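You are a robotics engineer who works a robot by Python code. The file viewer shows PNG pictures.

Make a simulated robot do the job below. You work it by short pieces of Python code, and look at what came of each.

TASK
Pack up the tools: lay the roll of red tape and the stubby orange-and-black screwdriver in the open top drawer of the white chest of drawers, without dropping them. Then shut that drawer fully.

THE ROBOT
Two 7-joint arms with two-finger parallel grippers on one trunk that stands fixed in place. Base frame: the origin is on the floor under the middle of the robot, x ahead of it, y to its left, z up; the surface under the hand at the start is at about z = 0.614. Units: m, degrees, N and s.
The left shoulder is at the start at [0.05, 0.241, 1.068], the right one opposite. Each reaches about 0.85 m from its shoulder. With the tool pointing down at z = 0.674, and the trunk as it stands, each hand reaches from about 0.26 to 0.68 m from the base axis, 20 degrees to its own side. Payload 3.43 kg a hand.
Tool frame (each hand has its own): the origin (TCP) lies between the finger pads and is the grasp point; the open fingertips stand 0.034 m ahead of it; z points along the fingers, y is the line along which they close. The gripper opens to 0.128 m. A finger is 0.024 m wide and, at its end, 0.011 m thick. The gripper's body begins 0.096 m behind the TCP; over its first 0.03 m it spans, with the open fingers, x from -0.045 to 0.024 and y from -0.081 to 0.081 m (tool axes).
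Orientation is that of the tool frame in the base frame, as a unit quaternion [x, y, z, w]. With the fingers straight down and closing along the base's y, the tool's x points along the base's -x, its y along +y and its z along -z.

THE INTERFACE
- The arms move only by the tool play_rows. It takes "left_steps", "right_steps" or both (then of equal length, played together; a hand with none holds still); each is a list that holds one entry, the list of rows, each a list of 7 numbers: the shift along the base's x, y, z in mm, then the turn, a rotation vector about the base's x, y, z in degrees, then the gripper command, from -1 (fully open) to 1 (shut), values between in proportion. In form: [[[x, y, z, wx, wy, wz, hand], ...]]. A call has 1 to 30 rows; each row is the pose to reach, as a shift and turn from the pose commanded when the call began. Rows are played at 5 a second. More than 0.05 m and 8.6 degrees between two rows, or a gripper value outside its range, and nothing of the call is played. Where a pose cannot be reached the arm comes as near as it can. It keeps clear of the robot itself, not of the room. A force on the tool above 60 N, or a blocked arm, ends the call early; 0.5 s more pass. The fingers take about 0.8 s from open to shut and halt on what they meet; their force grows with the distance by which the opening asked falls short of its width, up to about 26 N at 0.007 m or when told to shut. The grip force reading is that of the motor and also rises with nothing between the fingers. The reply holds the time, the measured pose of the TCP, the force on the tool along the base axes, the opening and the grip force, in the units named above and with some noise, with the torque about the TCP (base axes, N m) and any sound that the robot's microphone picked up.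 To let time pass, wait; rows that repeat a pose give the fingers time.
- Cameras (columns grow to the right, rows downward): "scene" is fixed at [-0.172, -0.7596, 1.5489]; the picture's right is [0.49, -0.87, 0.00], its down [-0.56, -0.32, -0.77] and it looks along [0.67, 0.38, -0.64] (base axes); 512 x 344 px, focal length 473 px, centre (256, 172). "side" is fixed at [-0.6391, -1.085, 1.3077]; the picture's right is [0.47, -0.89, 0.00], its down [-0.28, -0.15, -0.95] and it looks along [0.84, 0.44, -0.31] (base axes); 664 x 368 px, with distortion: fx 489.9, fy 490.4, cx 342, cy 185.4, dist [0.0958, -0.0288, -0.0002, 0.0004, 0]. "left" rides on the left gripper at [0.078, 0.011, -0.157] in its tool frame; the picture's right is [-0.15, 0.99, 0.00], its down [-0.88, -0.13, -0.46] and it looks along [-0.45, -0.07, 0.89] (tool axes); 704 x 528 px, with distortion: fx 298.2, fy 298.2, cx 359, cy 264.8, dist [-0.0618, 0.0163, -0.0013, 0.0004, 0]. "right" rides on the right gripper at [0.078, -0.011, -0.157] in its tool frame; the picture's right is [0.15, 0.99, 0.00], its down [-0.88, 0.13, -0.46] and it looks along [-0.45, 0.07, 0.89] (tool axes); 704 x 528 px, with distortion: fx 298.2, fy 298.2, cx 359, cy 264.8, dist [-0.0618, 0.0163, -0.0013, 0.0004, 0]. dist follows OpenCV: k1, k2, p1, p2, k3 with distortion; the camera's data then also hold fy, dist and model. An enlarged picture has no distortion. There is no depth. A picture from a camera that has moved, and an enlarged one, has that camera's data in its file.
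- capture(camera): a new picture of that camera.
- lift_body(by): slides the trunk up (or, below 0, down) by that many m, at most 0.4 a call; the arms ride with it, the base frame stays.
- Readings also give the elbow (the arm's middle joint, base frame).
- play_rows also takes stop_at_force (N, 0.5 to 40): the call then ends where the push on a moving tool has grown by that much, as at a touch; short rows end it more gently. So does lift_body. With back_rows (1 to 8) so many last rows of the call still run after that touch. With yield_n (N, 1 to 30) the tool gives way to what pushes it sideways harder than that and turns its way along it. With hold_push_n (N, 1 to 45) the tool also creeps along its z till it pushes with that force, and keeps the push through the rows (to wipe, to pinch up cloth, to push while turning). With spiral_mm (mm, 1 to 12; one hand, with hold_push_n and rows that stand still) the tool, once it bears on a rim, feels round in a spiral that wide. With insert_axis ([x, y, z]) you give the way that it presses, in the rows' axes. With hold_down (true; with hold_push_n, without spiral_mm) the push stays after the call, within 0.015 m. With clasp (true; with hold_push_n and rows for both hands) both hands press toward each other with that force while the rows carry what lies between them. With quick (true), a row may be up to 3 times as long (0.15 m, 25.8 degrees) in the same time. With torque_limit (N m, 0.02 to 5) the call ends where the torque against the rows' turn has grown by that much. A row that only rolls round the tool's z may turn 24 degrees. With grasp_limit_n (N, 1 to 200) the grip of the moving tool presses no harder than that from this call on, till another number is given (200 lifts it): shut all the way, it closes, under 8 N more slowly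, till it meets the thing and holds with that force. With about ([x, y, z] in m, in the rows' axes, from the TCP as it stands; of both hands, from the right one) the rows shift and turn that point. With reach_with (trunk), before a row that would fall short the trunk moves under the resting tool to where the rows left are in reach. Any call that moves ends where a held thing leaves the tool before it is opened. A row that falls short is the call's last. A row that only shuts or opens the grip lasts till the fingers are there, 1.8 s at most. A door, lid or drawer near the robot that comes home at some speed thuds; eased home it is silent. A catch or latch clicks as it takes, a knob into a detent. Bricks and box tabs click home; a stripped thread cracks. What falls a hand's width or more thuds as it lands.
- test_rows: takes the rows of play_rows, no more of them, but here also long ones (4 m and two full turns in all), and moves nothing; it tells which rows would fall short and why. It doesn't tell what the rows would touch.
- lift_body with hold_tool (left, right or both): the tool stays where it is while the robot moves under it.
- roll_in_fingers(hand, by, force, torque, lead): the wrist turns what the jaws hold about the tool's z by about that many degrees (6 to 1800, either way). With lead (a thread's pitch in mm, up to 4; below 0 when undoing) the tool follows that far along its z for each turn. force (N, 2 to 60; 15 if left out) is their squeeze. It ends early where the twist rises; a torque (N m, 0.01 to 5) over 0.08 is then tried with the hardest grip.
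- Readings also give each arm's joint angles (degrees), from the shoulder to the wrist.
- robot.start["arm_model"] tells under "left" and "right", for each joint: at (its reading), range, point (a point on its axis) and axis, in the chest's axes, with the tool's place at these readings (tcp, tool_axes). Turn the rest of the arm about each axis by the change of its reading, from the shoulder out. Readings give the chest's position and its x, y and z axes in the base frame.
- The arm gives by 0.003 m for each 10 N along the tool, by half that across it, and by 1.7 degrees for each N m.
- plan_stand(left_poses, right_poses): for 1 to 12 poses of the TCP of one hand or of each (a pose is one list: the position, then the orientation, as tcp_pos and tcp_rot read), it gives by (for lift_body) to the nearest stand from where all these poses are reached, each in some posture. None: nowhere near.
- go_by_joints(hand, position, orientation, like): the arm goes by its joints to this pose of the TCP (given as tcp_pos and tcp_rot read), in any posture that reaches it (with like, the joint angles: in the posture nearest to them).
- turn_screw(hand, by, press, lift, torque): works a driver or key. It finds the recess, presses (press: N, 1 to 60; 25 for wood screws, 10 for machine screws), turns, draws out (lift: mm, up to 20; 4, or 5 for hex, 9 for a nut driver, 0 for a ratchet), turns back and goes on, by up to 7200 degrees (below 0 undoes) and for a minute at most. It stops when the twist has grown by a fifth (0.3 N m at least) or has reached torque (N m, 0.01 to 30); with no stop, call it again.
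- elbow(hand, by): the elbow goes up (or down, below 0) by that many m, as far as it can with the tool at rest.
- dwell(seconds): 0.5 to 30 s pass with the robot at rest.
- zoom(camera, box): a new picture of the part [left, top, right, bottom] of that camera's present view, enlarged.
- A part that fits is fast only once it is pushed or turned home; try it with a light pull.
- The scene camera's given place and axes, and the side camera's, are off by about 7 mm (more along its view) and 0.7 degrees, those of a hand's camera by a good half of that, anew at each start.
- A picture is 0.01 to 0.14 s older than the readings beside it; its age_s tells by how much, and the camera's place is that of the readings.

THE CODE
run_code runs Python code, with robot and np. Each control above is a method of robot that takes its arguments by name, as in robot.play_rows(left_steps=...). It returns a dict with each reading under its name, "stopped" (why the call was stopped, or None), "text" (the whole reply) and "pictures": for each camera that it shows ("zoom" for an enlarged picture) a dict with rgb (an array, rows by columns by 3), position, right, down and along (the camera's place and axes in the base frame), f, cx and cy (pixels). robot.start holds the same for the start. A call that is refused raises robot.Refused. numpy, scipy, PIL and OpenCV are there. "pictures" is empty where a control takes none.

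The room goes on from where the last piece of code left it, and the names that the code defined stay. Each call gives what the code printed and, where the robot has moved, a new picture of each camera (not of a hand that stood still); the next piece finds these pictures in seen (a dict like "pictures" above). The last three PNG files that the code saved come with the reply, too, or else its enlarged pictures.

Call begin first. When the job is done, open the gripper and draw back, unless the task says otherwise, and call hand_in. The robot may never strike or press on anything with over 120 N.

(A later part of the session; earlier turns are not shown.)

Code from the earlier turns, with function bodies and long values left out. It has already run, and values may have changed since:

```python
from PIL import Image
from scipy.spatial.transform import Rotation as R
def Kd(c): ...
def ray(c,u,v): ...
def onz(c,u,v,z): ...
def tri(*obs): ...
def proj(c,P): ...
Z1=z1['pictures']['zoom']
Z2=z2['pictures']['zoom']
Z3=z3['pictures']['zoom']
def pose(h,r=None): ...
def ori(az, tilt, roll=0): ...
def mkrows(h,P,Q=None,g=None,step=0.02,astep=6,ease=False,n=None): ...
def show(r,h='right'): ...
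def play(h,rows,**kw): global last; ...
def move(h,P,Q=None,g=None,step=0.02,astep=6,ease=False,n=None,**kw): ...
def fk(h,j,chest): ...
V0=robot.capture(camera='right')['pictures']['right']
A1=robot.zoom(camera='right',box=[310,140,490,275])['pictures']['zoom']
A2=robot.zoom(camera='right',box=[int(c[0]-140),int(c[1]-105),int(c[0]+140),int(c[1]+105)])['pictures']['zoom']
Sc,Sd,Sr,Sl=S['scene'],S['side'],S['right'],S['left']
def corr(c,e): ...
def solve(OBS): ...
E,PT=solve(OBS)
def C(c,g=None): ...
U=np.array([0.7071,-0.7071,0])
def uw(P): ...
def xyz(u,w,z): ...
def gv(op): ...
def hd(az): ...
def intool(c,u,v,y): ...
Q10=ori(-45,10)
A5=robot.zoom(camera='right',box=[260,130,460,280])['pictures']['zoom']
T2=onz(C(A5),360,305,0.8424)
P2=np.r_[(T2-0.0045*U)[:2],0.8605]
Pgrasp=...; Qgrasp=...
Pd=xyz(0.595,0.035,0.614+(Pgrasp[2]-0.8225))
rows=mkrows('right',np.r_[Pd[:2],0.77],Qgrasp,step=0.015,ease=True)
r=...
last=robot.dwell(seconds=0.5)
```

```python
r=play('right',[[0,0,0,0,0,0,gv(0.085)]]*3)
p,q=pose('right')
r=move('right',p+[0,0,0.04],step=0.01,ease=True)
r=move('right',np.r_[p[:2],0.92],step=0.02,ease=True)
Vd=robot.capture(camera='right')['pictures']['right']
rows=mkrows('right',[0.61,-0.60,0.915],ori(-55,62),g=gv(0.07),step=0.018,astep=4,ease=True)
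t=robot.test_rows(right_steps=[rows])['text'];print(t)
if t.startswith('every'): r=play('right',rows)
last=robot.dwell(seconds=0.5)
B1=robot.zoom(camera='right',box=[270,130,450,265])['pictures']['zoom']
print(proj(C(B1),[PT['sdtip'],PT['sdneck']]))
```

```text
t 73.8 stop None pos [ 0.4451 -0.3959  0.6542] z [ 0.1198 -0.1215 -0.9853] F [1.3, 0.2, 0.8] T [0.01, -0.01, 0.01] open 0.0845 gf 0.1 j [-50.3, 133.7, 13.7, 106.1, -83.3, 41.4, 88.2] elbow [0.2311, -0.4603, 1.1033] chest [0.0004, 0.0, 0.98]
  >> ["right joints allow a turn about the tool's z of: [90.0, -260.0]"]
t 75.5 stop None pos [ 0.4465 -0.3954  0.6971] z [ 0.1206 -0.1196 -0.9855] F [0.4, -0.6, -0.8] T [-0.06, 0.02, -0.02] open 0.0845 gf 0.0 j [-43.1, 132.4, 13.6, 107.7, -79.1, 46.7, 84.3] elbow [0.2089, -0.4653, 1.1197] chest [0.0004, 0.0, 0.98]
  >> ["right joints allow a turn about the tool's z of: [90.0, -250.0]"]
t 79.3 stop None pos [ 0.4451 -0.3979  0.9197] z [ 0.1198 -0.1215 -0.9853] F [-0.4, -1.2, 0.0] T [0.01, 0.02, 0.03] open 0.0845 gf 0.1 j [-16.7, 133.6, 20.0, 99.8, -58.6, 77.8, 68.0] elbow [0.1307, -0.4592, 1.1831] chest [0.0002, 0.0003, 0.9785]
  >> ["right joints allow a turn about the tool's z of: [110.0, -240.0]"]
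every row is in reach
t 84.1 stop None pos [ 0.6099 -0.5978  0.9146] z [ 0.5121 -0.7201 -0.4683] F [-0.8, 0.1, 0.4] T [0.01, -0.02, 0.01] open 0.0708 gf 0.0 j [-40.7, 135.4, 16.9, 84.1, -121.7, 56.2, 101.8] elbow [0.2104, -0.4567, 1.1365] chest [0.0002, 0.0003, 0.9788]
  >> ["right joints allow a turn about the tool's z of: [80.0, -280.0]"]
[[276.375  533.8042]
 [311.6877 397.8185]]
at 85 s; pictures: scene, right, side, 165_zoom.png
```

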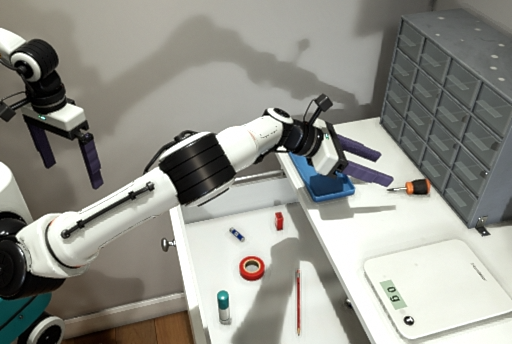

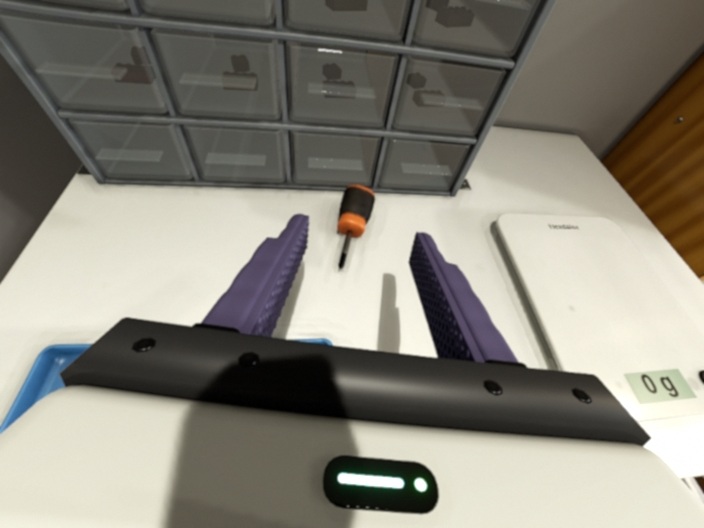

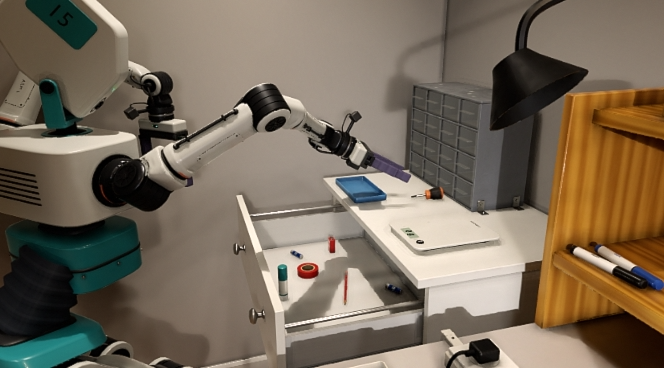

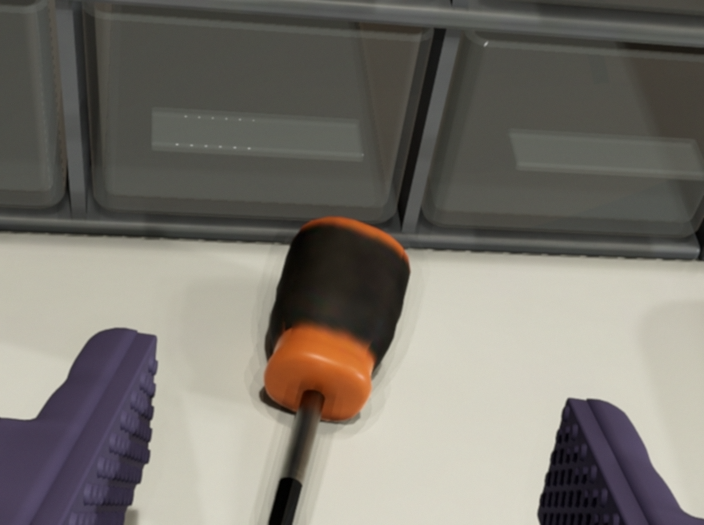

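```python
for nm,o in {'tabL':[(B1,152,150),(A2,534,198),(A1,467,134)],'tabR':[(B1,362,160),(A2,654,249),(A1,602,188)],'neck':[(B1,313,397),(A2,552,379),(A1,496,329),(Z1,274,226),(Z2,438,184)]}.items():
    t=tri(*[(C(c),u,v) for c,u,v in o]);print(nm,t,uw(t[0]))
a=onz(C(B1),281,268,.8385);b=onz(C(B1),407,290,.8385);Hc=(a+b)/2;print(Hc,uw(Hc),np.linalg.norm(a-b))
ax=Hc-PT['sdtip'];print('axis',np.degrees(np.arctan2(ax[1],ax[0])),np.linalg.norm(ax),ax)
def corners(P,Q,op):
    return np.array([uw(P+Q.apply([x,y,0.034])) for x in(-.012,.012) for y in (-op/2-.011,op/2+.011)])
for az,tl in ((-55,62),(-58,62),(-60,62),(-60,65)):
    Hg=np.array([0.6825,-0.6975,0.8385])
    P=np.r_[(Hg-0.020*hd(az))[:2],0.8515]
    print(az,tl,P,robot.test_rows(right_steps=[mkrows('right',P,ori(az,tl),n=4)])['text']);print(corners(P,ori(az,tl),0.06))
```

```text
tabL (array([ 0.7339, -0.6798,  0.8675]), [0.0005, 0.0003, 0.0005]) [0.9997 0.0382 0.8675]
tabR (array([ 0.6994, -0.7234,  0.8629]), [0.0003, 0.0006, 0.0008]) [ 1.006  -0.017   0.8629]
neck (array([ 0.6676, -0.6717,  0.8335]), [0.0001, 0.0008, 0.0005, 0.001, 0.0008]) [ 0.947  -0.0029  0.8335]
[ 0.6872 -0.7067  0.8385] [ 0.9856 -0.0138  0.8385] 0.03533268145176939
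axis -60.656148721580315 0.08244394391956274 [ 0.0402 -0.0715  0.0087]
-55 62 [ 0.671  -0.6811  0.8515] every row is in reach
[[ 0.9872  0.029   0.8249]
 [ 0.973  -0.0517  0.8249]
 [ 0.9983  0.0271  0.8461]
 [ 0.9841 -0.0537  0.8461]]
-58 62 [ 0.6719 -0.6805  0.8515] every row is in reach
[[ 0.9893  0.0284  0.8249]
 [ 0.9708 -0.0515  0.8249]
 [ 1.0003  0.0258  0.8461]
 [ 0.9818 -0.0541  0.8461]]
-60 62 [ 0.6725 -0.6802  0.8515] right hand would fall short: row 4 (row 4: joint 1, 2 at its end (1 is at the shoulder); short by 0.004 m and 0.0 degrees; another posture of the arm reaches the last pose; with reach_with the robot looks for a place from which the rows are in reach)
[[ 0.9906  0.0279  0.8249]
 [ 0.9694 -0.0513  0.8249]
 [ 1.0015  0.0249  0.8461]
 [ 0.9803 -0.0543  0.8461]]
-60 65 [ 0.6725 -0.6802  0.8515] right hand would fall short: row 4 (row 4: joint 1, 2 at its end (1 is at the shoulder); short by 0.004 m and 0.0 degrees; another posture of the arm reaches the last pose; with reach_with the robot looks for a place from which the rows are in reach)
[[ 0.992   0.0275  0.8263]
 [ 0.9707 -0.0517  0.8263]
 [ 1.0018  0.0249  0.848 ]
 [ 0.9805 -0.0543  0.848 ]]
at 85 s; pictures: scene, side
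```

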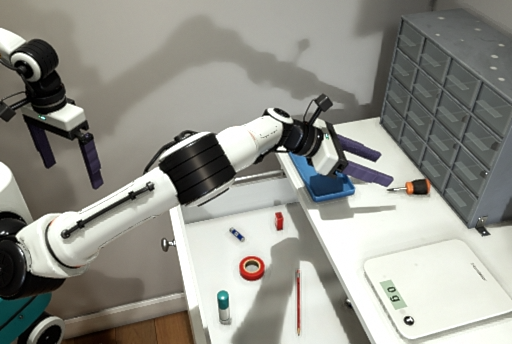

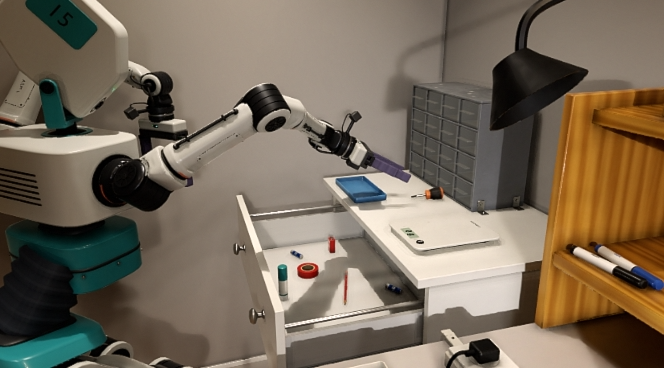

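```python
Qh=ori(-57,62)
Ph=np.r_[(Hg-0.021*hd(-57))[:2],0.8515]
r=move('right',Ph-0.035*hd(-57)+[0,0,0.02],Qh,g=gv(0.062),step=0.01,ease=True,stop_at_force=5)
if not r['stopped']:
    r=move('right',Ph,Qh,step=0.004,ease=True,stop_at_force=4)
last=robot.dwell(seconds=0.5);show(last);print(Ph)
B2=robot.zoom(camera='right',box=[270,180,450,315])['pictures']['zoom']
zz=robot.zoom(camera='side',box=[360,150,460,220])
```

```text
t 88.6 stop None pos [ 0.6518 -0.652   0.8711] z [ 0.4748 -0.7431 -0.4715] F [-0.6, -0.8, 0.4] T [-0.02, -0.01, -0.03] open 0.0625 gf 0.0 j [-57.7, 138.8, 20.5, 62.4, -116.2, 47.3, 97.4] elbow [0.2619, -0.44, 1.09] chest [0.0002, 0.0003, 0.9788]
  >> ["right joints allow a turn about the tool's z of: [80.0, -270.0]"]
t 92.1 stop None pos [ 0.6699 -0.6789  0.8502] z [ 0.4808 -0.7451 -0.4623] F [0.5, 0.7, -0.5] T [-0.02, 0.01, -0.02] open 0.0625 gf 0.0 j [-66.6, 140.9, 21.2, 49.5, -110.8, 40.7, 93.3] elbow [0.2809, -0.4289, 1.0592] chest [-0.0002, -0.0003, 0.98]
  >> ["right joints allow a turn about the tool's z of: [80.0, -260.0]"]
t 92.6 stop None pos [ 0.67   -0.6788  0.8501] z [ 0.4808 -0.7451 -0.4623] F [0.0, 0.1, -0.4] T [0.01, -0.02, 0.0] open 0.0625 gf 0.0 j [-66.6, 140.9, 21.2, 49.5, -110.8, 40.8, 93.2] elbow [0.2809, -0.4289, 1.0592] chest [-0.0002, -0.0004, 0.9799]
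[ 0.6711 -0.6799  0.8515]
at 93 s; pictures: scene, right, side, 175_zoom.png, 176_zoom.png
```

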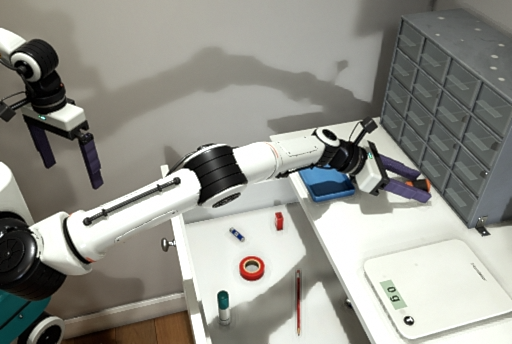

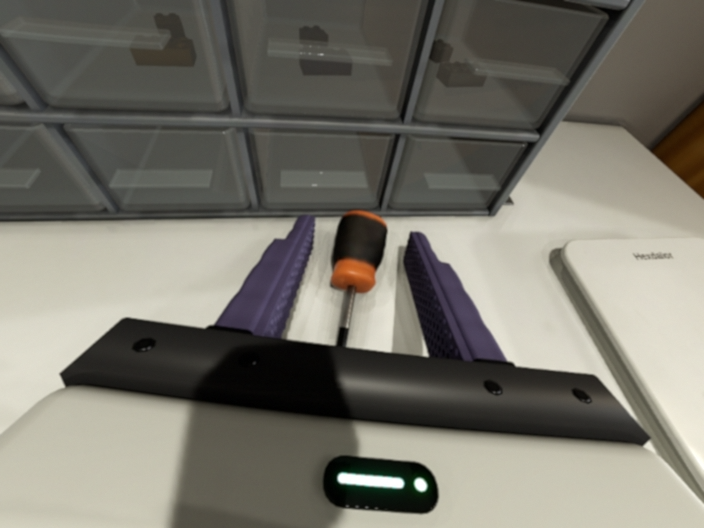

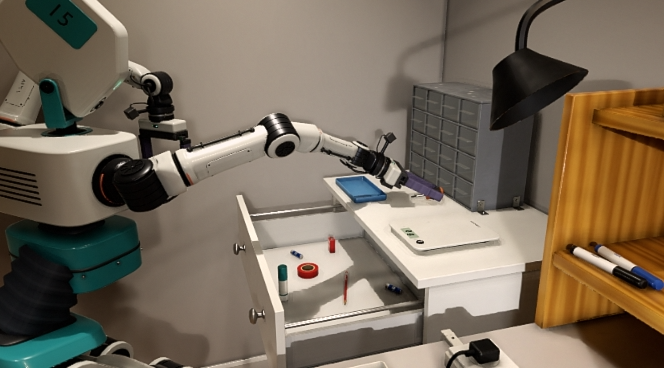

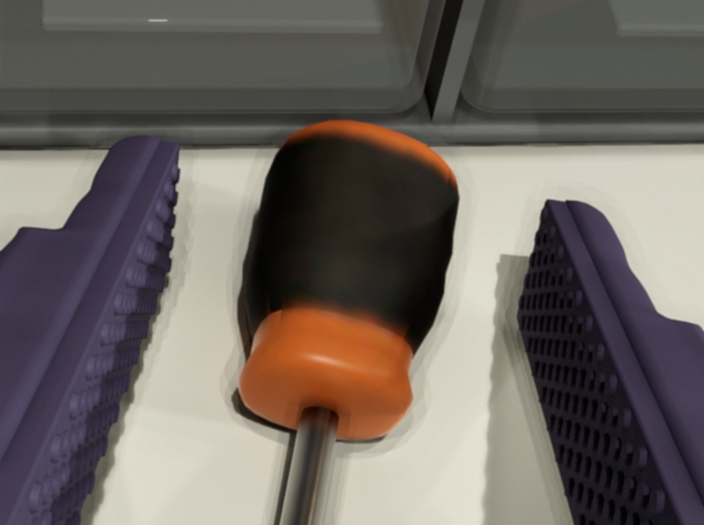

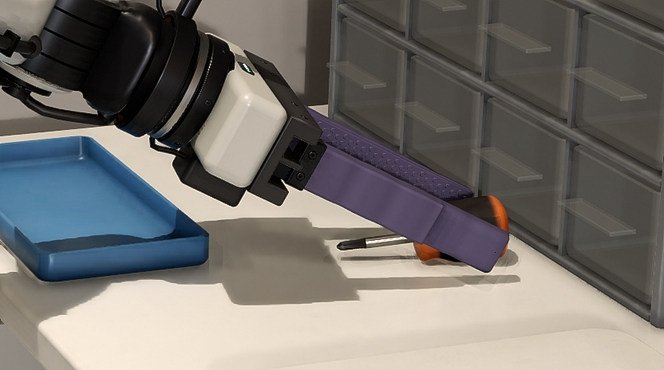

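```python
r=play('right',[[0,0,0,0,0,0,gv(0.045)],[0,0,0,0,0,0,1],[0,0,0,0,0,0,1],[0,0,0,0,0,0,1]],grasp_limit_n=20)
last=robot.dwell(seconds=0.5);show(last)
Pgrasp,Qgrasp=pose('right')
if 0.025<last['right_opening']<0.04:
    r=move('right',Pgrasp+[0,0,0.022]-0.025*hd(-50),step=0.005,ease=True)
B2=robot.zoom(camera='right',box=[270,190,450,325])['pictures']['zoom']
zz=robot.zoom(camera='side',box=[360,150,460,220])
```

```text
t 94.3 stop None pos [ 0.6719 -0.6771  0.8502] z [ 0.481  -0.7432 -0.4652] F [-0.7, 0.8, 0.2] T [-0.02, -0.01, 0.0] open 0.0354 gf 18.7 j [-66.7, 140.9, 21.2, 49.3, -110.6, 40.6, 93.0] elbow [0.2818, -0.4306, 1.0607] chest [-0.0002, -0.0004, 0.9799]
  >> ["right joints allow a turn about the tool's z of: [80.0, -260.0]"]
t 94.8 stop None pos [ 0.6719 -0.6771  0.8502] z [ 0.4829 -0.743  -0.4634] F [-0.3, 0.6, 0.8] T [0.01, 0.02, 0.03] open 0.0354 gf 18.2 j [-66.7, 141.0, 21.2, 49.3, -110.7, 40.6, 93.0] elbow [0.2818, -0.4306, 1.0607] chest [-0.0002, -0.0004, 0.9799]
t 97.3 stop None pos [ 0.6537 -0.6594  0.8728] z [ 0.4799 -0.743  -0.4665] F [0.4, -0.1, -0.6] T [0.02, -0.03, 0.0] open 0.0354 gf 17.5 j [-58.1, 139.6, 18.5, 60.3, -114.7, 44.9, 97.3] elbow [0.2625, -0.4368, 1.0905] chest [-0.0001, -0.0005, 0.9799]
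  >> ["right joints allow a turn about the tool's z of: [80.0, -270.0]"]
at 97 s; pictures: scene, right, side, 181_zoom.png, 182_zoom.png
```

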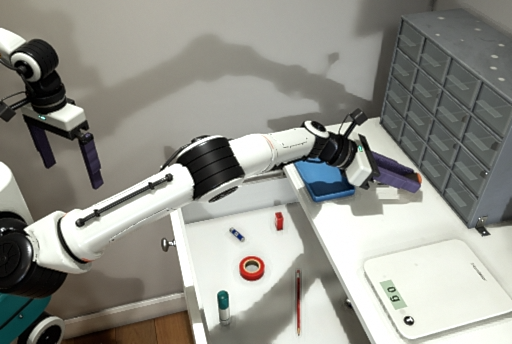

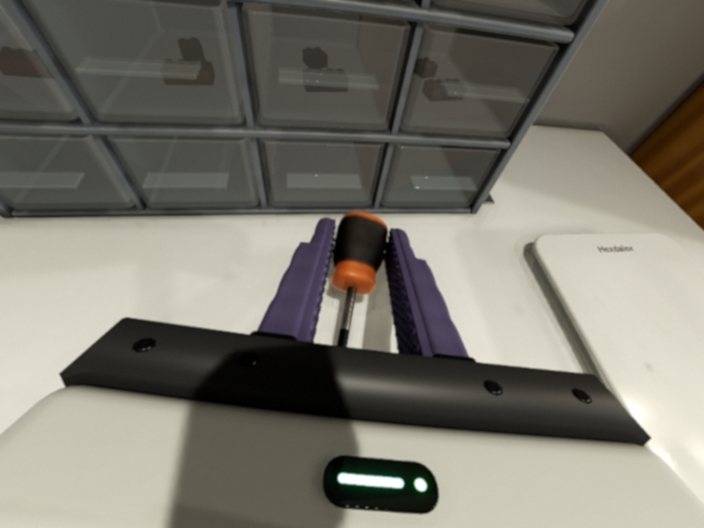

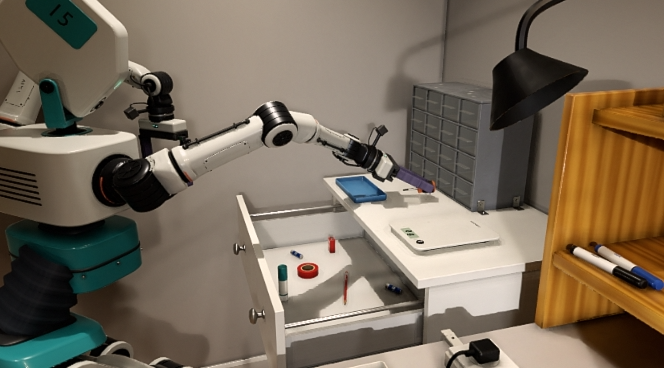

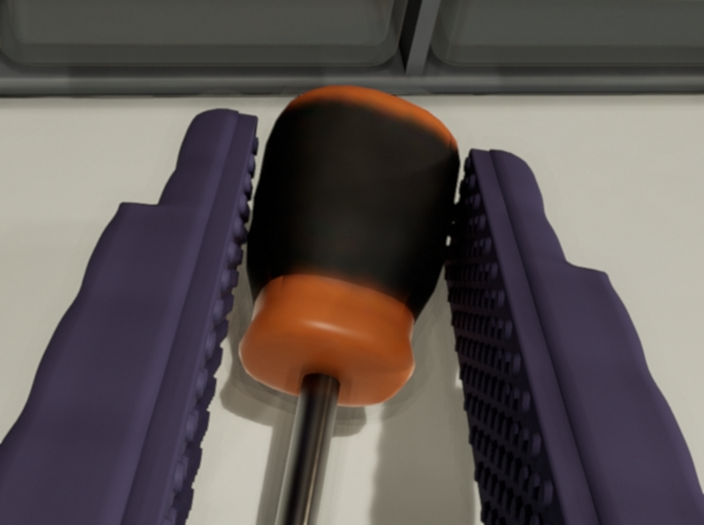

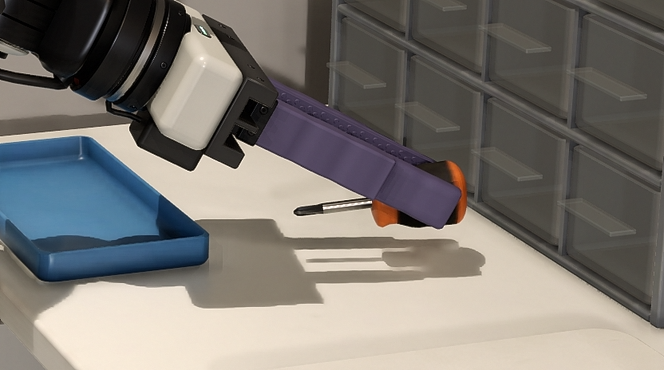

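```python
Qs=R.from_euler('z',13,degrees=True)*Qgrasp
Pset=xyz(0.778,-0.07,Pgrasp[2])
p,q=pose('right')
r=move('right',p+[0,0,0.03]-0.025*hd(-45),step=0.01,ease=True)
rows=mkrows('right',Pset+[0,0,0.05],Qs,step=0.015,ease=True)
t=robot.test_rows(right_steps=[rows])['text'];print(t)
if t.startswith('every'):
    r=play('right',rows)
    r=move('right',Pset+[0,0,0.012],Qs,step=0.01,ease=True)
    r=move('right',Pset+[0,0,-0.004],Qs,n=16,stop_at_force=2.5)
last=robot.dwell(seconds=0.5);show(last)
zz=robot.zoom(camera='side',box=[340,170,420,230])
```

```text
t 98.9 stop None pos [ 0.6375 -0.6441  0.9045] z [ 0.4799 -0.743  -0.4665] F [0.0, 0.0, -1.8] T [-0.01, -0.02, 0.02] open 0.0354 gf 18.1 j [-50.6, 136.4, 20.4, 68.9, -118.1, 51.1, 96.6] elbow [0.2374, -0.4522, 1.1105] chest [-0.0001, -0.0005, 0.9799]
  >> ["right joints allow a turn about the tool's z of: [80.0, -270.0]"]
every row is in reach
t 102.3 stop None pos [ 0.4992 -0.5969  0.8997] z [ 0.6361 -0.6157 -0.4651] F [0.0, -0.1, -0.2] T [0.02, 0.01, 0.0] open 0.0354 gf 18.0 j [-1.2, 112.8, -9.2, 113.6, -140.6, 58.5, 95.4] elbow [0.0723, -0.5274, 1.0965] chest [-0.0002, -0.0005, 0.9799]
  >> ["right joints allow a turn about the tool's z of: [90.0, -300.0]"]
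t 103.7 stop None pos [ 0.5008 -0.6011  0.8615] z [ 0.643  -0.6108 -0.4621] F [-0.3, 0.2, -0.5] T [0.03, -0.02, -0.01] open 0.0354 gf 18.1 j [-5.0, 108.1, -9.9, 113.3, -148.1, 58.3, 98.4] elbow [0.0758, -0.5382, 1.0725] chest [-0.0, 0.0004, 0.9809]
  >> ["right joints allow a turn about the tool's z of: [90.0, -320.0]"]
t 107.0 stop stopped in row 14 (right hand): the force on the tool changed by as much as was asked; the commanded pose now lies on the row's line, as far along as the tool got pos [ 0.5008 -0.6     0.8503] z [ 0.6361 -0.6163 -0.4643] F [1.4, 0.7, 1.2] T [0.03, -0.02, 0.01] open 0.0354 gf 18.2 j [-7.6, 107.5, -8.4, 113.3, -149.3, 59.0, 99.8] elbow [0.0798, -0.5364, 1.0657] chest [0.0012, 0.0001, 0.98]
  >> ["right joints allow a turn about the tool's z of: [80.0, -320.0]", "stopped in row 14 (right hand): the force on the tool changed by as much as was asked; the commanded pose now lies on the row's line, as far along as the tool got"]
t 107.5 stop None pos [ 0.5008 -0.6     0.8503] z [ 0.6361 -0.6163 -0.4643] F [-0.6, 1.0, 0.8] T [0.01, -0.02, 0.01] open 0.0354 gf 18.0 j [-7.7, 107.5, -8.2, 113.3, -149.3, 59.1, 99.7] elbow [0.0779, -0.5384, 1.0669] chest [0.0012, 0.0001, 0.98]
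at 108 s; pictures: scene, right, side, 190_zoom.png
```

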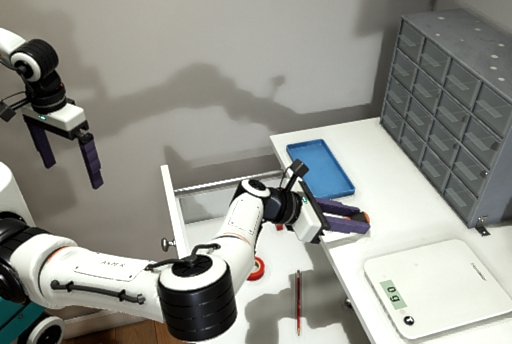

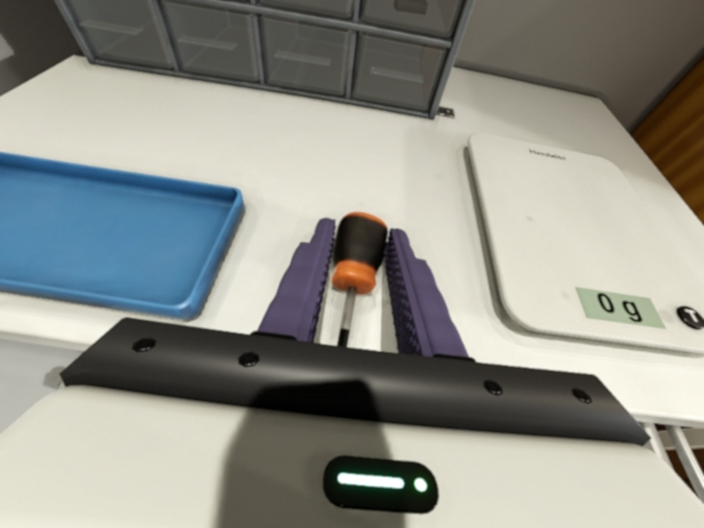

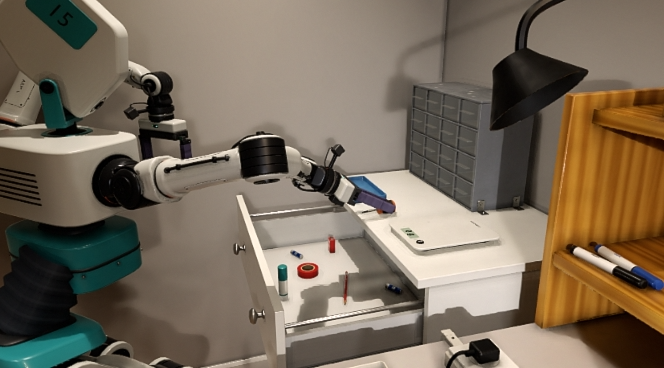

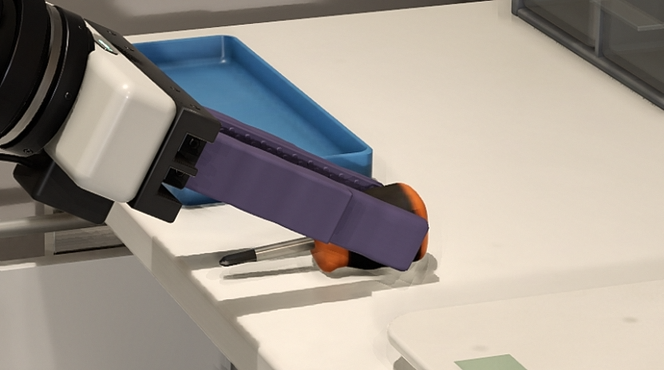

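```python
r=play('right',[[0,0,0,0,0,0,gv(o)] for o in (0.039,0.042,0.046,0.052,0.06,0.065)])
c1=robot.capture(camera='right')['pictures']['right']
last=robot.dwell(seconds=1.5);show(last)
c2=robot.capture(camera='right')['pictures']['right']
Image.fromarray(np.hstack([c1['rgb'][180:360,280:440],c2['rgb'][180:360,280:440]])).resize((960,540),Image.LANCZOS).save('cmp.png')
```

```text
t 109.2 stop None pos [ 0.5013 -0.5996  0.8503] z [ 0.6344 -0.6182 -0.4641] F [-0.5, -0.1, -0.7] T [0.03, 0.01, 0.02] open 0.0655 gf 0.0 j [-8.0, 107.4, -7.8, 113.2, -149.3, 59.2, 99.7] elbow [0.0779, -0.5384, 1.0669] chest [0.0012, 0.0001, 0.98]
  >> ["right joints allow a turn about the tool's z of: [80.0, -320.0]"]
t 110.7 stop None pos [ 0.5013 -0.5996  0.8503] z [ 0.6361 -0.6163 -0.4643] F [0.0, -1.0, -0.2] T [0.01, -0.01, -0.02] open 0.0655 gf 0.0 j [-8.0, 107.4, -7.8, 113.2, -149.3, 59.2, 99.7] elbow [0.0779, -0.5384, 1.0669] chest [0.0012, 0.0001, 0.98]
at 111 s; pictures: scene, right, side, cmp.png
```

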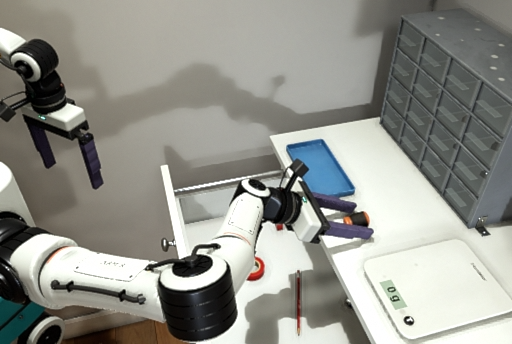

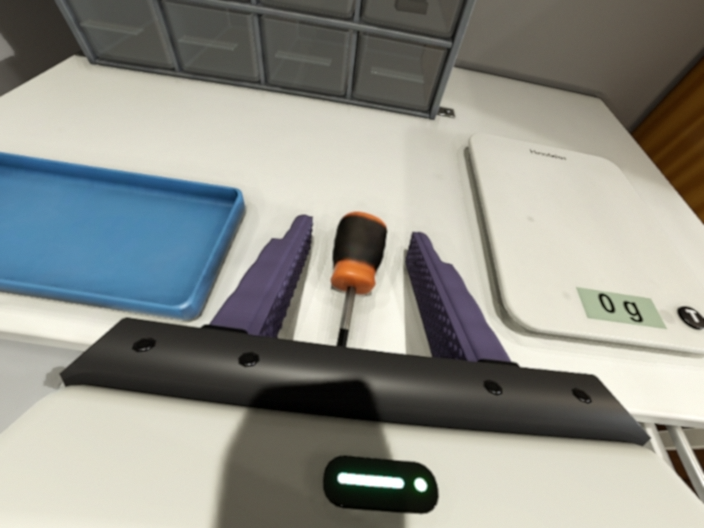

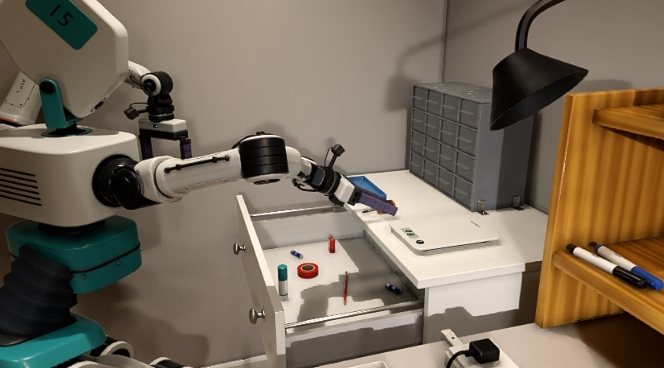

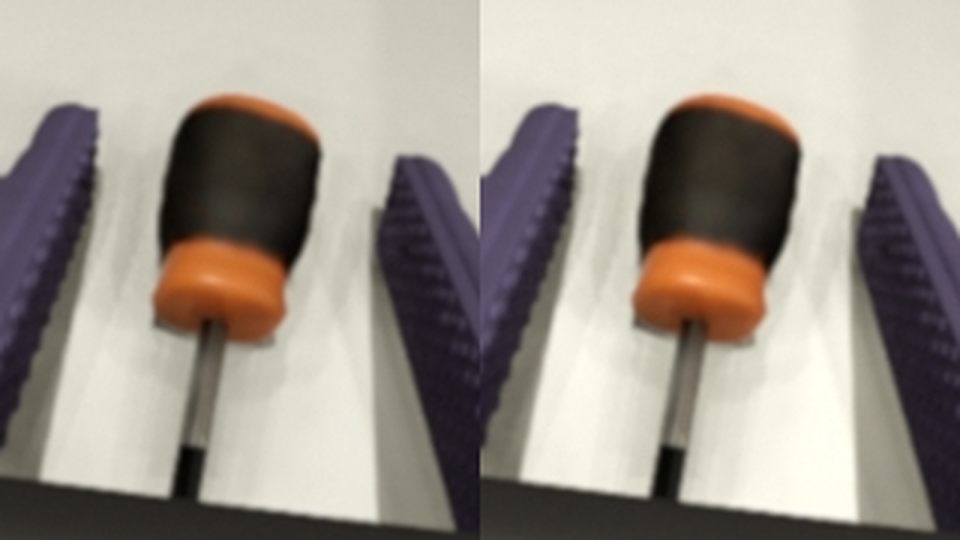

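```python
p,q=pose('right')
r=move('right',p+[0,0,0.06],step=0.01,ease=True)
H2=xyz(0.80,-0.070,0.8385)
rows=mkrows('right',np.r_[(H2-0.012*U)[:2],0.912],Q10,astep=4,ease=True)
t=robot.test_rows(right_steps=[rows])['text'];print(t)
if t.startswith('every'): r=play('right',rows)
last=robot.dwell(seconds=0.5);show(last)
B3=robot.zoom(camera='right',box=[260,160,460,310])['pictures']['zoom'];print(proj(C(B3),H2))
```

```text
t 112.8 stop None pos [ 0.5006 -0.5993  0.9109] z [ 0.637  -0.6143 -0.4657] F [-0.1, 0.5, 0.1] T [0.01, -0.05, -0.01] open 0.0655 gf 0.1 j [-0.2, 113.9, -8.8, 112.7, -138.0, 57.9, 93.4] elbow [0.0692, -0.5271, 1.1014] chest [-0.0013, -0.001, 0.978]
  >> ["right joints allow a turn about the tool's z of: [130.0, -300.0]"]
every row is in reach
t 116.9 stop None pos [ 0.5085 -0.6074  0.9132] z [ 0.1289 -0.1263 -0.9836] F [0.3, 0.1, 0.0] T [0.03, -0.02, 0.0] open 0.0655 gf 0.1 j [-40.2, 130.0, 23.0, 50.3, -57.0, 82.5, 27.6] elbow [0.1952, -0.4722, 1.1244] chest [-0.0005, -0.0002, 0.9786]
  >> ["right joints allow a turn about the tool's z of: [150.0, -200.0]"]
t 117.4 stop None pos [ 0.5083 -0.6075  0.9134] z [ 0.13   -0.1289 -0.9831] F [-0.3, -0.8, 0.1] T [0.01, 0.03, -0.03] open 0.0655 gf 0.0 j [-40.1, 129.9, 22.9, 50.5, -57.1, 82.4, 27.7] elbow [0.1965, -0.4764, 1.1234] chest [-0.0006, -0.0002, 0.9786]
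[[349.2578 225.8931]]
at 117 s; pictures: scene, right, side, 201_zoom.png
```

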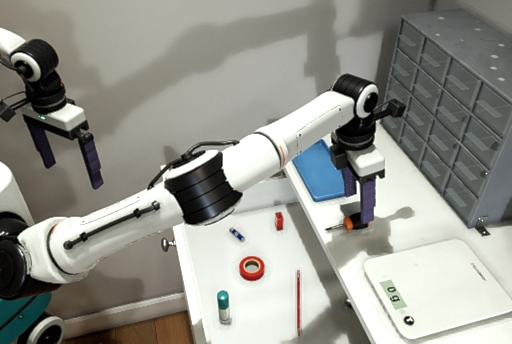

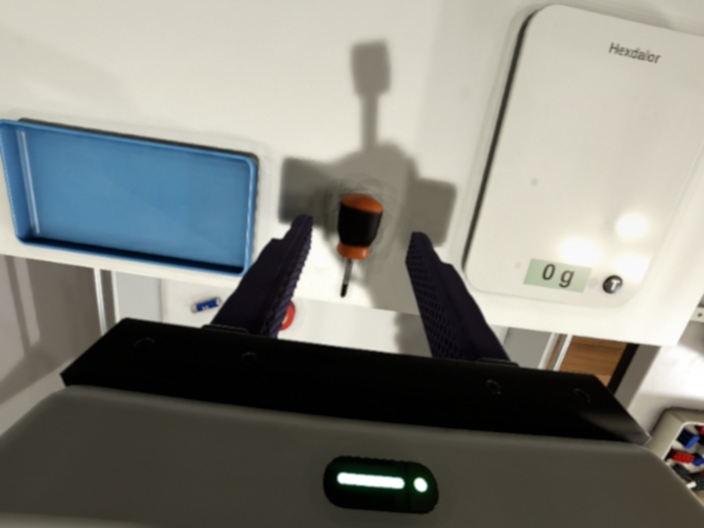

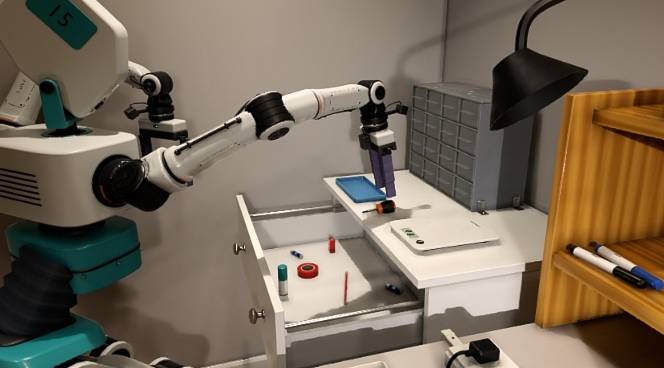

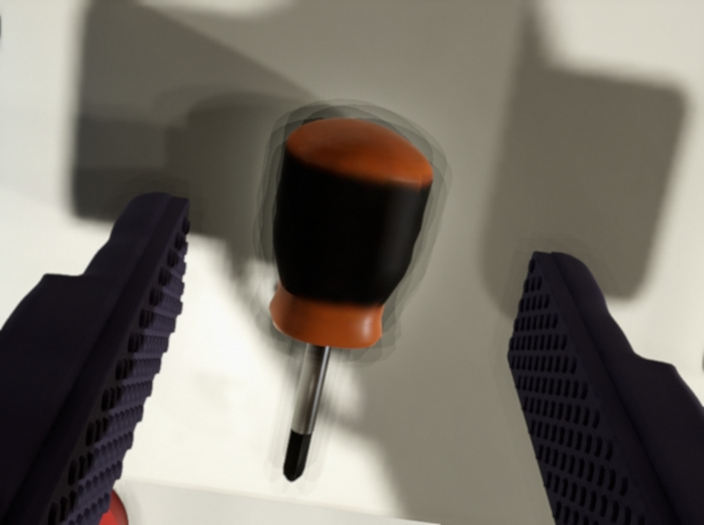

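```python
H2=onz(C(B3),347,226,0.8385);tp=onz(C(B3),293,479,0.830);print(uw(H2),uw(tp),np.degrees(np.arctan2(*(H2-tp)[1::-1])))
P2=np.r_[(H2-0.005*U)[:2],0.861]
r=move('right',P2,Q10,step=0.005,ease=True,stop_at_force=4)
if not r['stopped']:
    r=play('right',[[0,0,0,0,0,0,gv(0.045)],[0,0,0,0,0,0,1],[0,0,0,0,0,0,1],[0,0,0,0,0,0,1]],grasp_limit_n=20)
    last=robot.dwell(seconds=0.5);show(last)
    Pgrasp,Qgrasp=pose('right')
    if 0.025<last['right_opening']<0.04:
        r=move('right',Pgrasp+[0,0,0.035]-0.005*U,step=0.007,ease=True)
zz=robot.zoom(camera='side',box=[340,160,430,230])
```

```text
[ 0.7999 -0.0695  0.8385] [ 0.7306 -0.0666  0.83  ] -47.397970196086284
t 121.1 stop None pos [ 0.5131 -0.6111  0.8594] z [ 0.1146 -0.1189 -0.9863] F [-0.6, 0.7, 0.5] T [0.05, 0.01, 0.0] open 0.0655 gf 0.0 j [-45.3, 128.4, 22.3, 52.1, -56.2, 76.9, 28.7] elbow [0.2038, -0.4787, 1.1077] chest [-0.0006, -0.0002, 0.9786]
  >> ["right joints allow a turn about the tool's z of: [150.0, -200.0]"]
t 123.1 stop None pos [ 0.5133 -0.6111  0.859 ] z [ 0.1147 -0.1189 -0.9863] F [0.6, 0.8, 0.4] T [0.03, 0.0, -0.01] open 0.0353 gf 18.6 j [-45.5, 128.5, 22.4, 51.8, -56.1, 77.0, 28.5] elbow [0.2035, -0.4798, 1.1039] chest [-0.0006, -0.0002, 0.9786]
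  >> ["right joints allow a turn about the tool's z of: [150.0, -200.0]"]
t 123.6 stop None pos [ 0.5133 -0.6111  0.859 ] z [ 0.1147 -0.1189 -0.9863] F [-0.1, -0.1, -0.7] T [-0.02, 0.03, 0.02] open 0.0353 gf 17.8 j [-45.5, 128.5, 22.4, 51.8, -56.1, 77.0, 28.5] elbow [0.2035, -0.4798, 1.1039] chest [-0.0006, -0.0002, 0.9786]
t 125.6 stop None pos [ 0.5097 -0.6075  0.894 ] z [ 0.1147 -0.1189 -0.9863] F [0.7, -0.7, -0.7] T [0.05, -0.02, -0.01] open 0.0353 gf 17.3 j [-42.1, 129.9, 22.1, 50.4, -55.7, 81.1, 27.9] elbow [0.2036, -0.475, 1.1161] chest [-0.0005, -0.0002, 0.9786]
  >> ["right joints allow a turn about the tool's z of: [150.0, -200.0]"]
at 126 s; pictures: scene, right, side, 207_zoom.png
```

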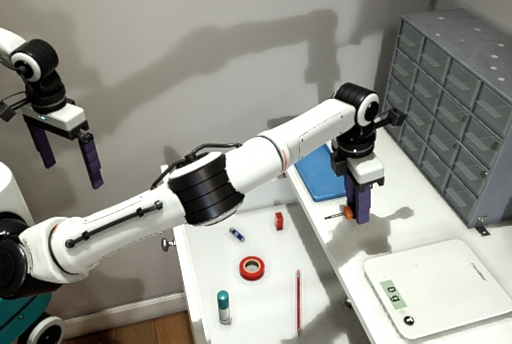

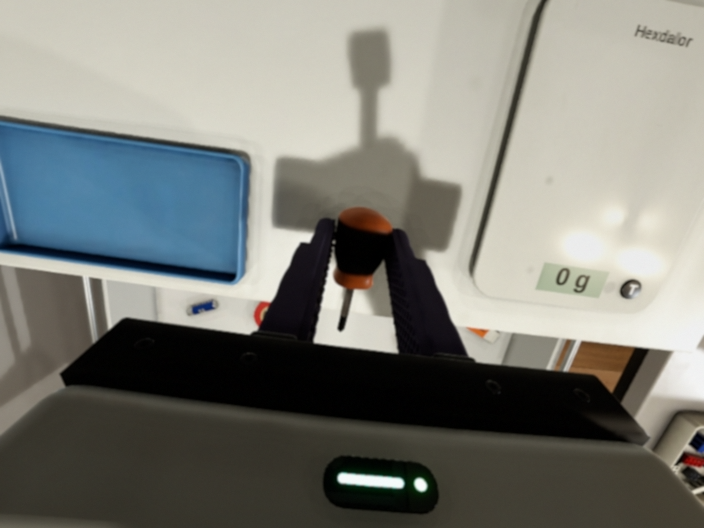

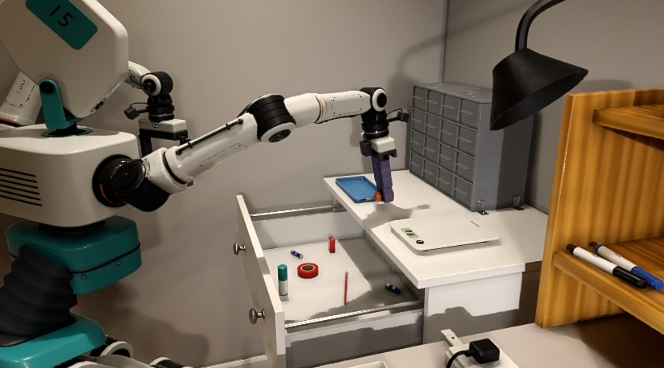

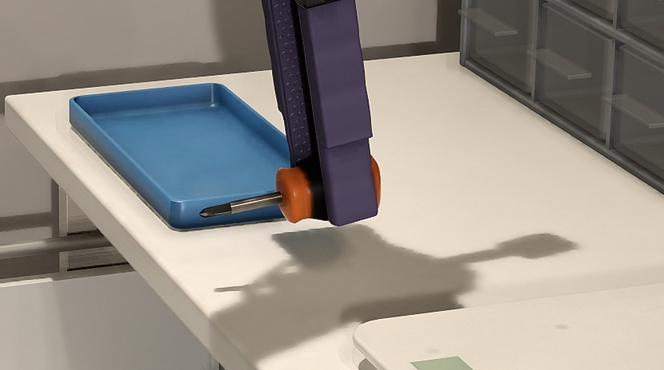

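```python
Pd=xyz(0.592,-0.207,0.614+(Pgrasp[2]-0.822))
p,q=pose('right')
rows=mkrows('right',np.r_[Pd[:2],0.90],Qgrasp,step=0.015,ease=True)
t=robot.test_rows(right_steps=[rows+mkrows('right',Pd,Qgrasp,n=1)])['text'];print(t)
if t.startswith('every'):
    r=play('right',rows)
    r=move('right',np.r_[Pd[:2],0.77],Qgrasp,step=0.015,ease=True,stop_at_force=6)
Vd2=robot.capture(camera='right')['pictures']['right']
print(proj(C(Vd2),[xyz(0.597,-0.207,0.614),xyz(0.525,-0.207,0.614),xyz(0.597,-0.25,0.614),xyz(0.597,-0.165,0.614)]))
```

```text
every row is in reach
t 130.9 stop None pos [ 0.2721 -0.5647  0.9006] z [ 0.1147 -0.1189 -0.9863] F [-0.4, 0.4, -1.2] T [-0.04, -0.01, -0.03] open 0.0354 gf 17.9 j [44.5, 123.8, -37.1, 109.1, -70.2, 86.7, 42.5] elbow [-0.0517, -0.506, 1.1061] chest [-0.0, 0.0002, 0.9801]
  >> ["right joints allow a turn about the tool's z of: [140.0, -220.0]"]
t 136.7 stop None pos [ 0.2725 -0.5658  0.7704] z [ 0.1155 -0.117  -0.9864] F [0.3, 0.1, -1.5] T [-0.02, -0.04, -0.04] open 0.0354 gf 18.0 j [44.3, 120.5, -58.2, 116.2, -81.6, 66.1, 47.3] elbow [-0.0396, -0.5167, 1.0885] chest [-0.0001, 0.0003, 0.9777]
  >> ["right joints allow a turn about the tool's z of: [150.0, -220.0]"]
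[[355.8028 213.885 ]
 [346.4282 275.6035]
 [394.5882 219.8515]
 [317.3138 208.0553]]
at 137 s; pictures: scene, right, side
```

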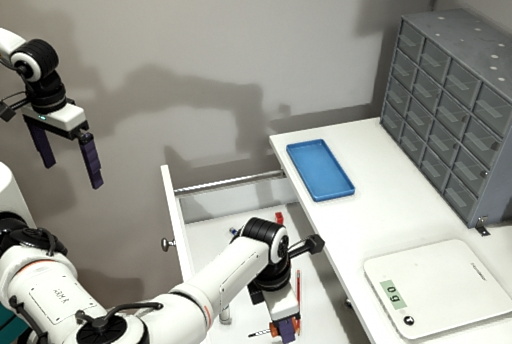

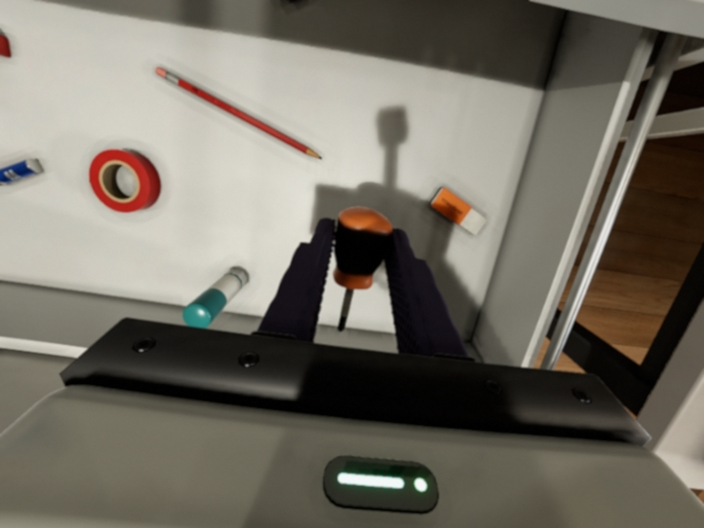

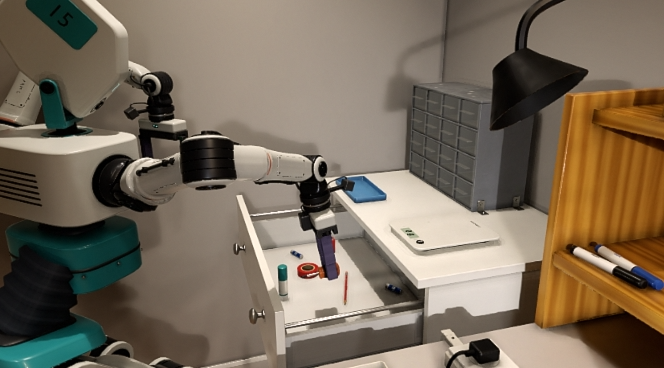

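```python
r=move('right',Pd+[0,0,0.015],Qgrasp,step=0.01,ease=True,stop_at_force=5)
if not r['stopped']:
    r=move('right',Pd+[0,0,-0.006],Qgrasp,n=20,stop_at_force=2.5)
last=robot.dwell(seconds=0.5);show(last);print(Pd)
zz=robot.zoom(camera='side',box=[260,230,400,340])
```

```text
t 141.6 stop None pos [ 0.2718 -0.5646  0.6663] z [ 0.1155 -0.117  -0.9864] F [-0.3, -0.8, -0.9] T [-0.04, 0.0, 0.01] open 0.0354 gf 18.1 j [38.2, 112.5, -69.8, 114.6, -93.9, 50.9, 54.6] elbow [-0.0088, -0.5355, 1.0625] chest [-0.0001, 0.0003, 0.9777]
  >> ["right joints allow a turn about the tool's z of: [110.0, -220.0]"]
t 144.8 stop stopped in row 13 (right hand): the force on the tool changed by as much as was asked; the commanded pose now lies on the row's line, as far along as the tool got pos [ 0.2726 -0.5652  0.6553] z [ 0.1147 -0.1189 -0.9863] F [-0.6, -0.1, -0.1] T [-0.01, -0.01, 0.01] open 0.0354 gf 17.9 j [37.4, 111.1, -70.8, 113.9, -95.6, 49.5, 55.7] elbow [-0.0012, -0.5369, 1.0574] chest [-0.0001, 0.0004, 0.9777]
  >> ["right joints allow a turn about the tool's z of: [110.0, -230.0]", "stopped in row 13 (right hand): the force on the tool changed by as much as was asked; the commanded pose now lies on the row's line, as far along as the tool got"]
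t 145.3 stop None pos [ 0.2726 -0.5652  0.6552] z [ 0.1147 -0.1189 -0.9863] F [0.2, -0.6, -0.2] T [-0.03, -0.02, 0.02] open 0.0354 gf 17.4 j [37.4, 111.1, -70.8, 113.9, -95.5, 49.5, 55.7] elbow [-0.0012, -0.5369, 1.0574] chest [-0.0001, 0.0004, 0.9777]
[ 0.2722 -0.565   0.651 ]
at 145 s; pictures: scene, right, side, 217_zoom.png
```

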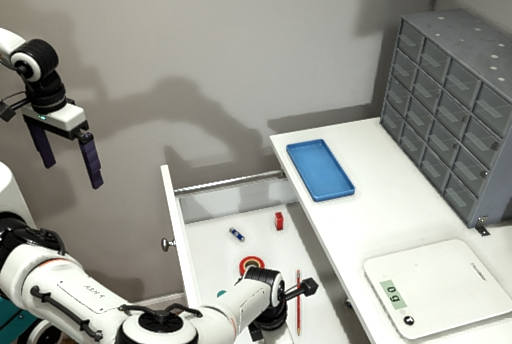

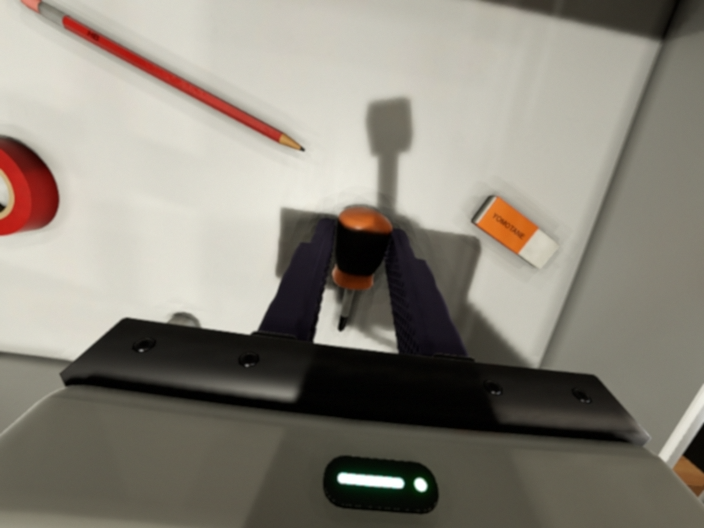

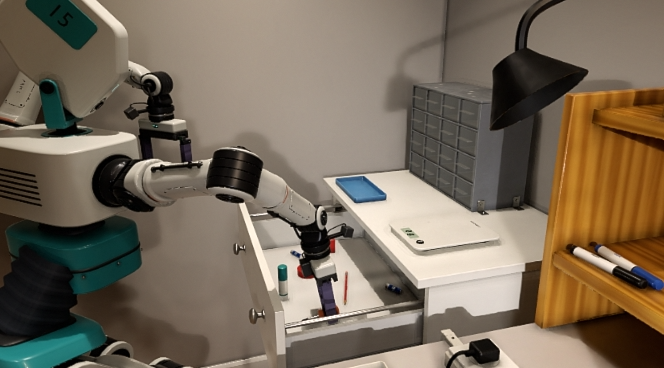

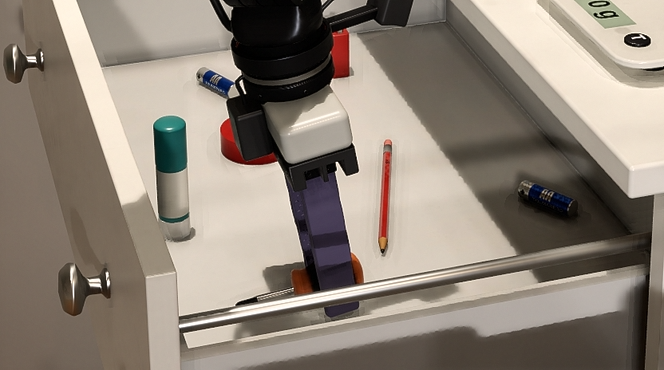

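```python
r=play('right',[[0,0,-0.6*k,0,0,0,1] for k in range(1,15)],stop_at_force=3.5)
last=robot.dwell(seconds=0.6);show(last)
```

```text
t 146.7 stop stopped in row 5 (right hand): the force on the tool changed by as much as was asked; the commanded pose now lies on the row's line, as far along as the tool got pos [ 0.2725 -0.5652  0.6552] z [ 0.1155 -0.117  -0.9864] F [0.4, 0.1, 0.2] T [0.0, -0.03, -0.02] open 0.0354 gf 18.3 j [37.4, 111.1, -70.8, 113.9, -95.5, 49.4, 55.7] elbow [-0.0012, -0.5369, 1.0574] chest [-0.0001, 0.0004, 0.9777]
  >> ["right joints allow a turn about the tool's z of: [110.0, -230.0]", "stopped in row 5 (right hand): the force on the tool changed by as much as was asked; the commanded pose now lies on the row's line, as far along as the tool got"]
t 147.3 stop None pos [ 0.2725 -0.5652  0.6552] z [ 0.1147 -0.1189 -0.9863] F [-0.3, -0.1, -0.3] T [0.0, -0.05, 0.0] open 0.0354 gf 18.2 j [37.4, 111.1, -70.8, 113.9, -95.5, 49.4, 55.7] elbow [-0.0012, -0.5369, 1.0574] chest [-0.0001, 0.0004, 0.9777]
at 147 s; pictures: scene, side
```

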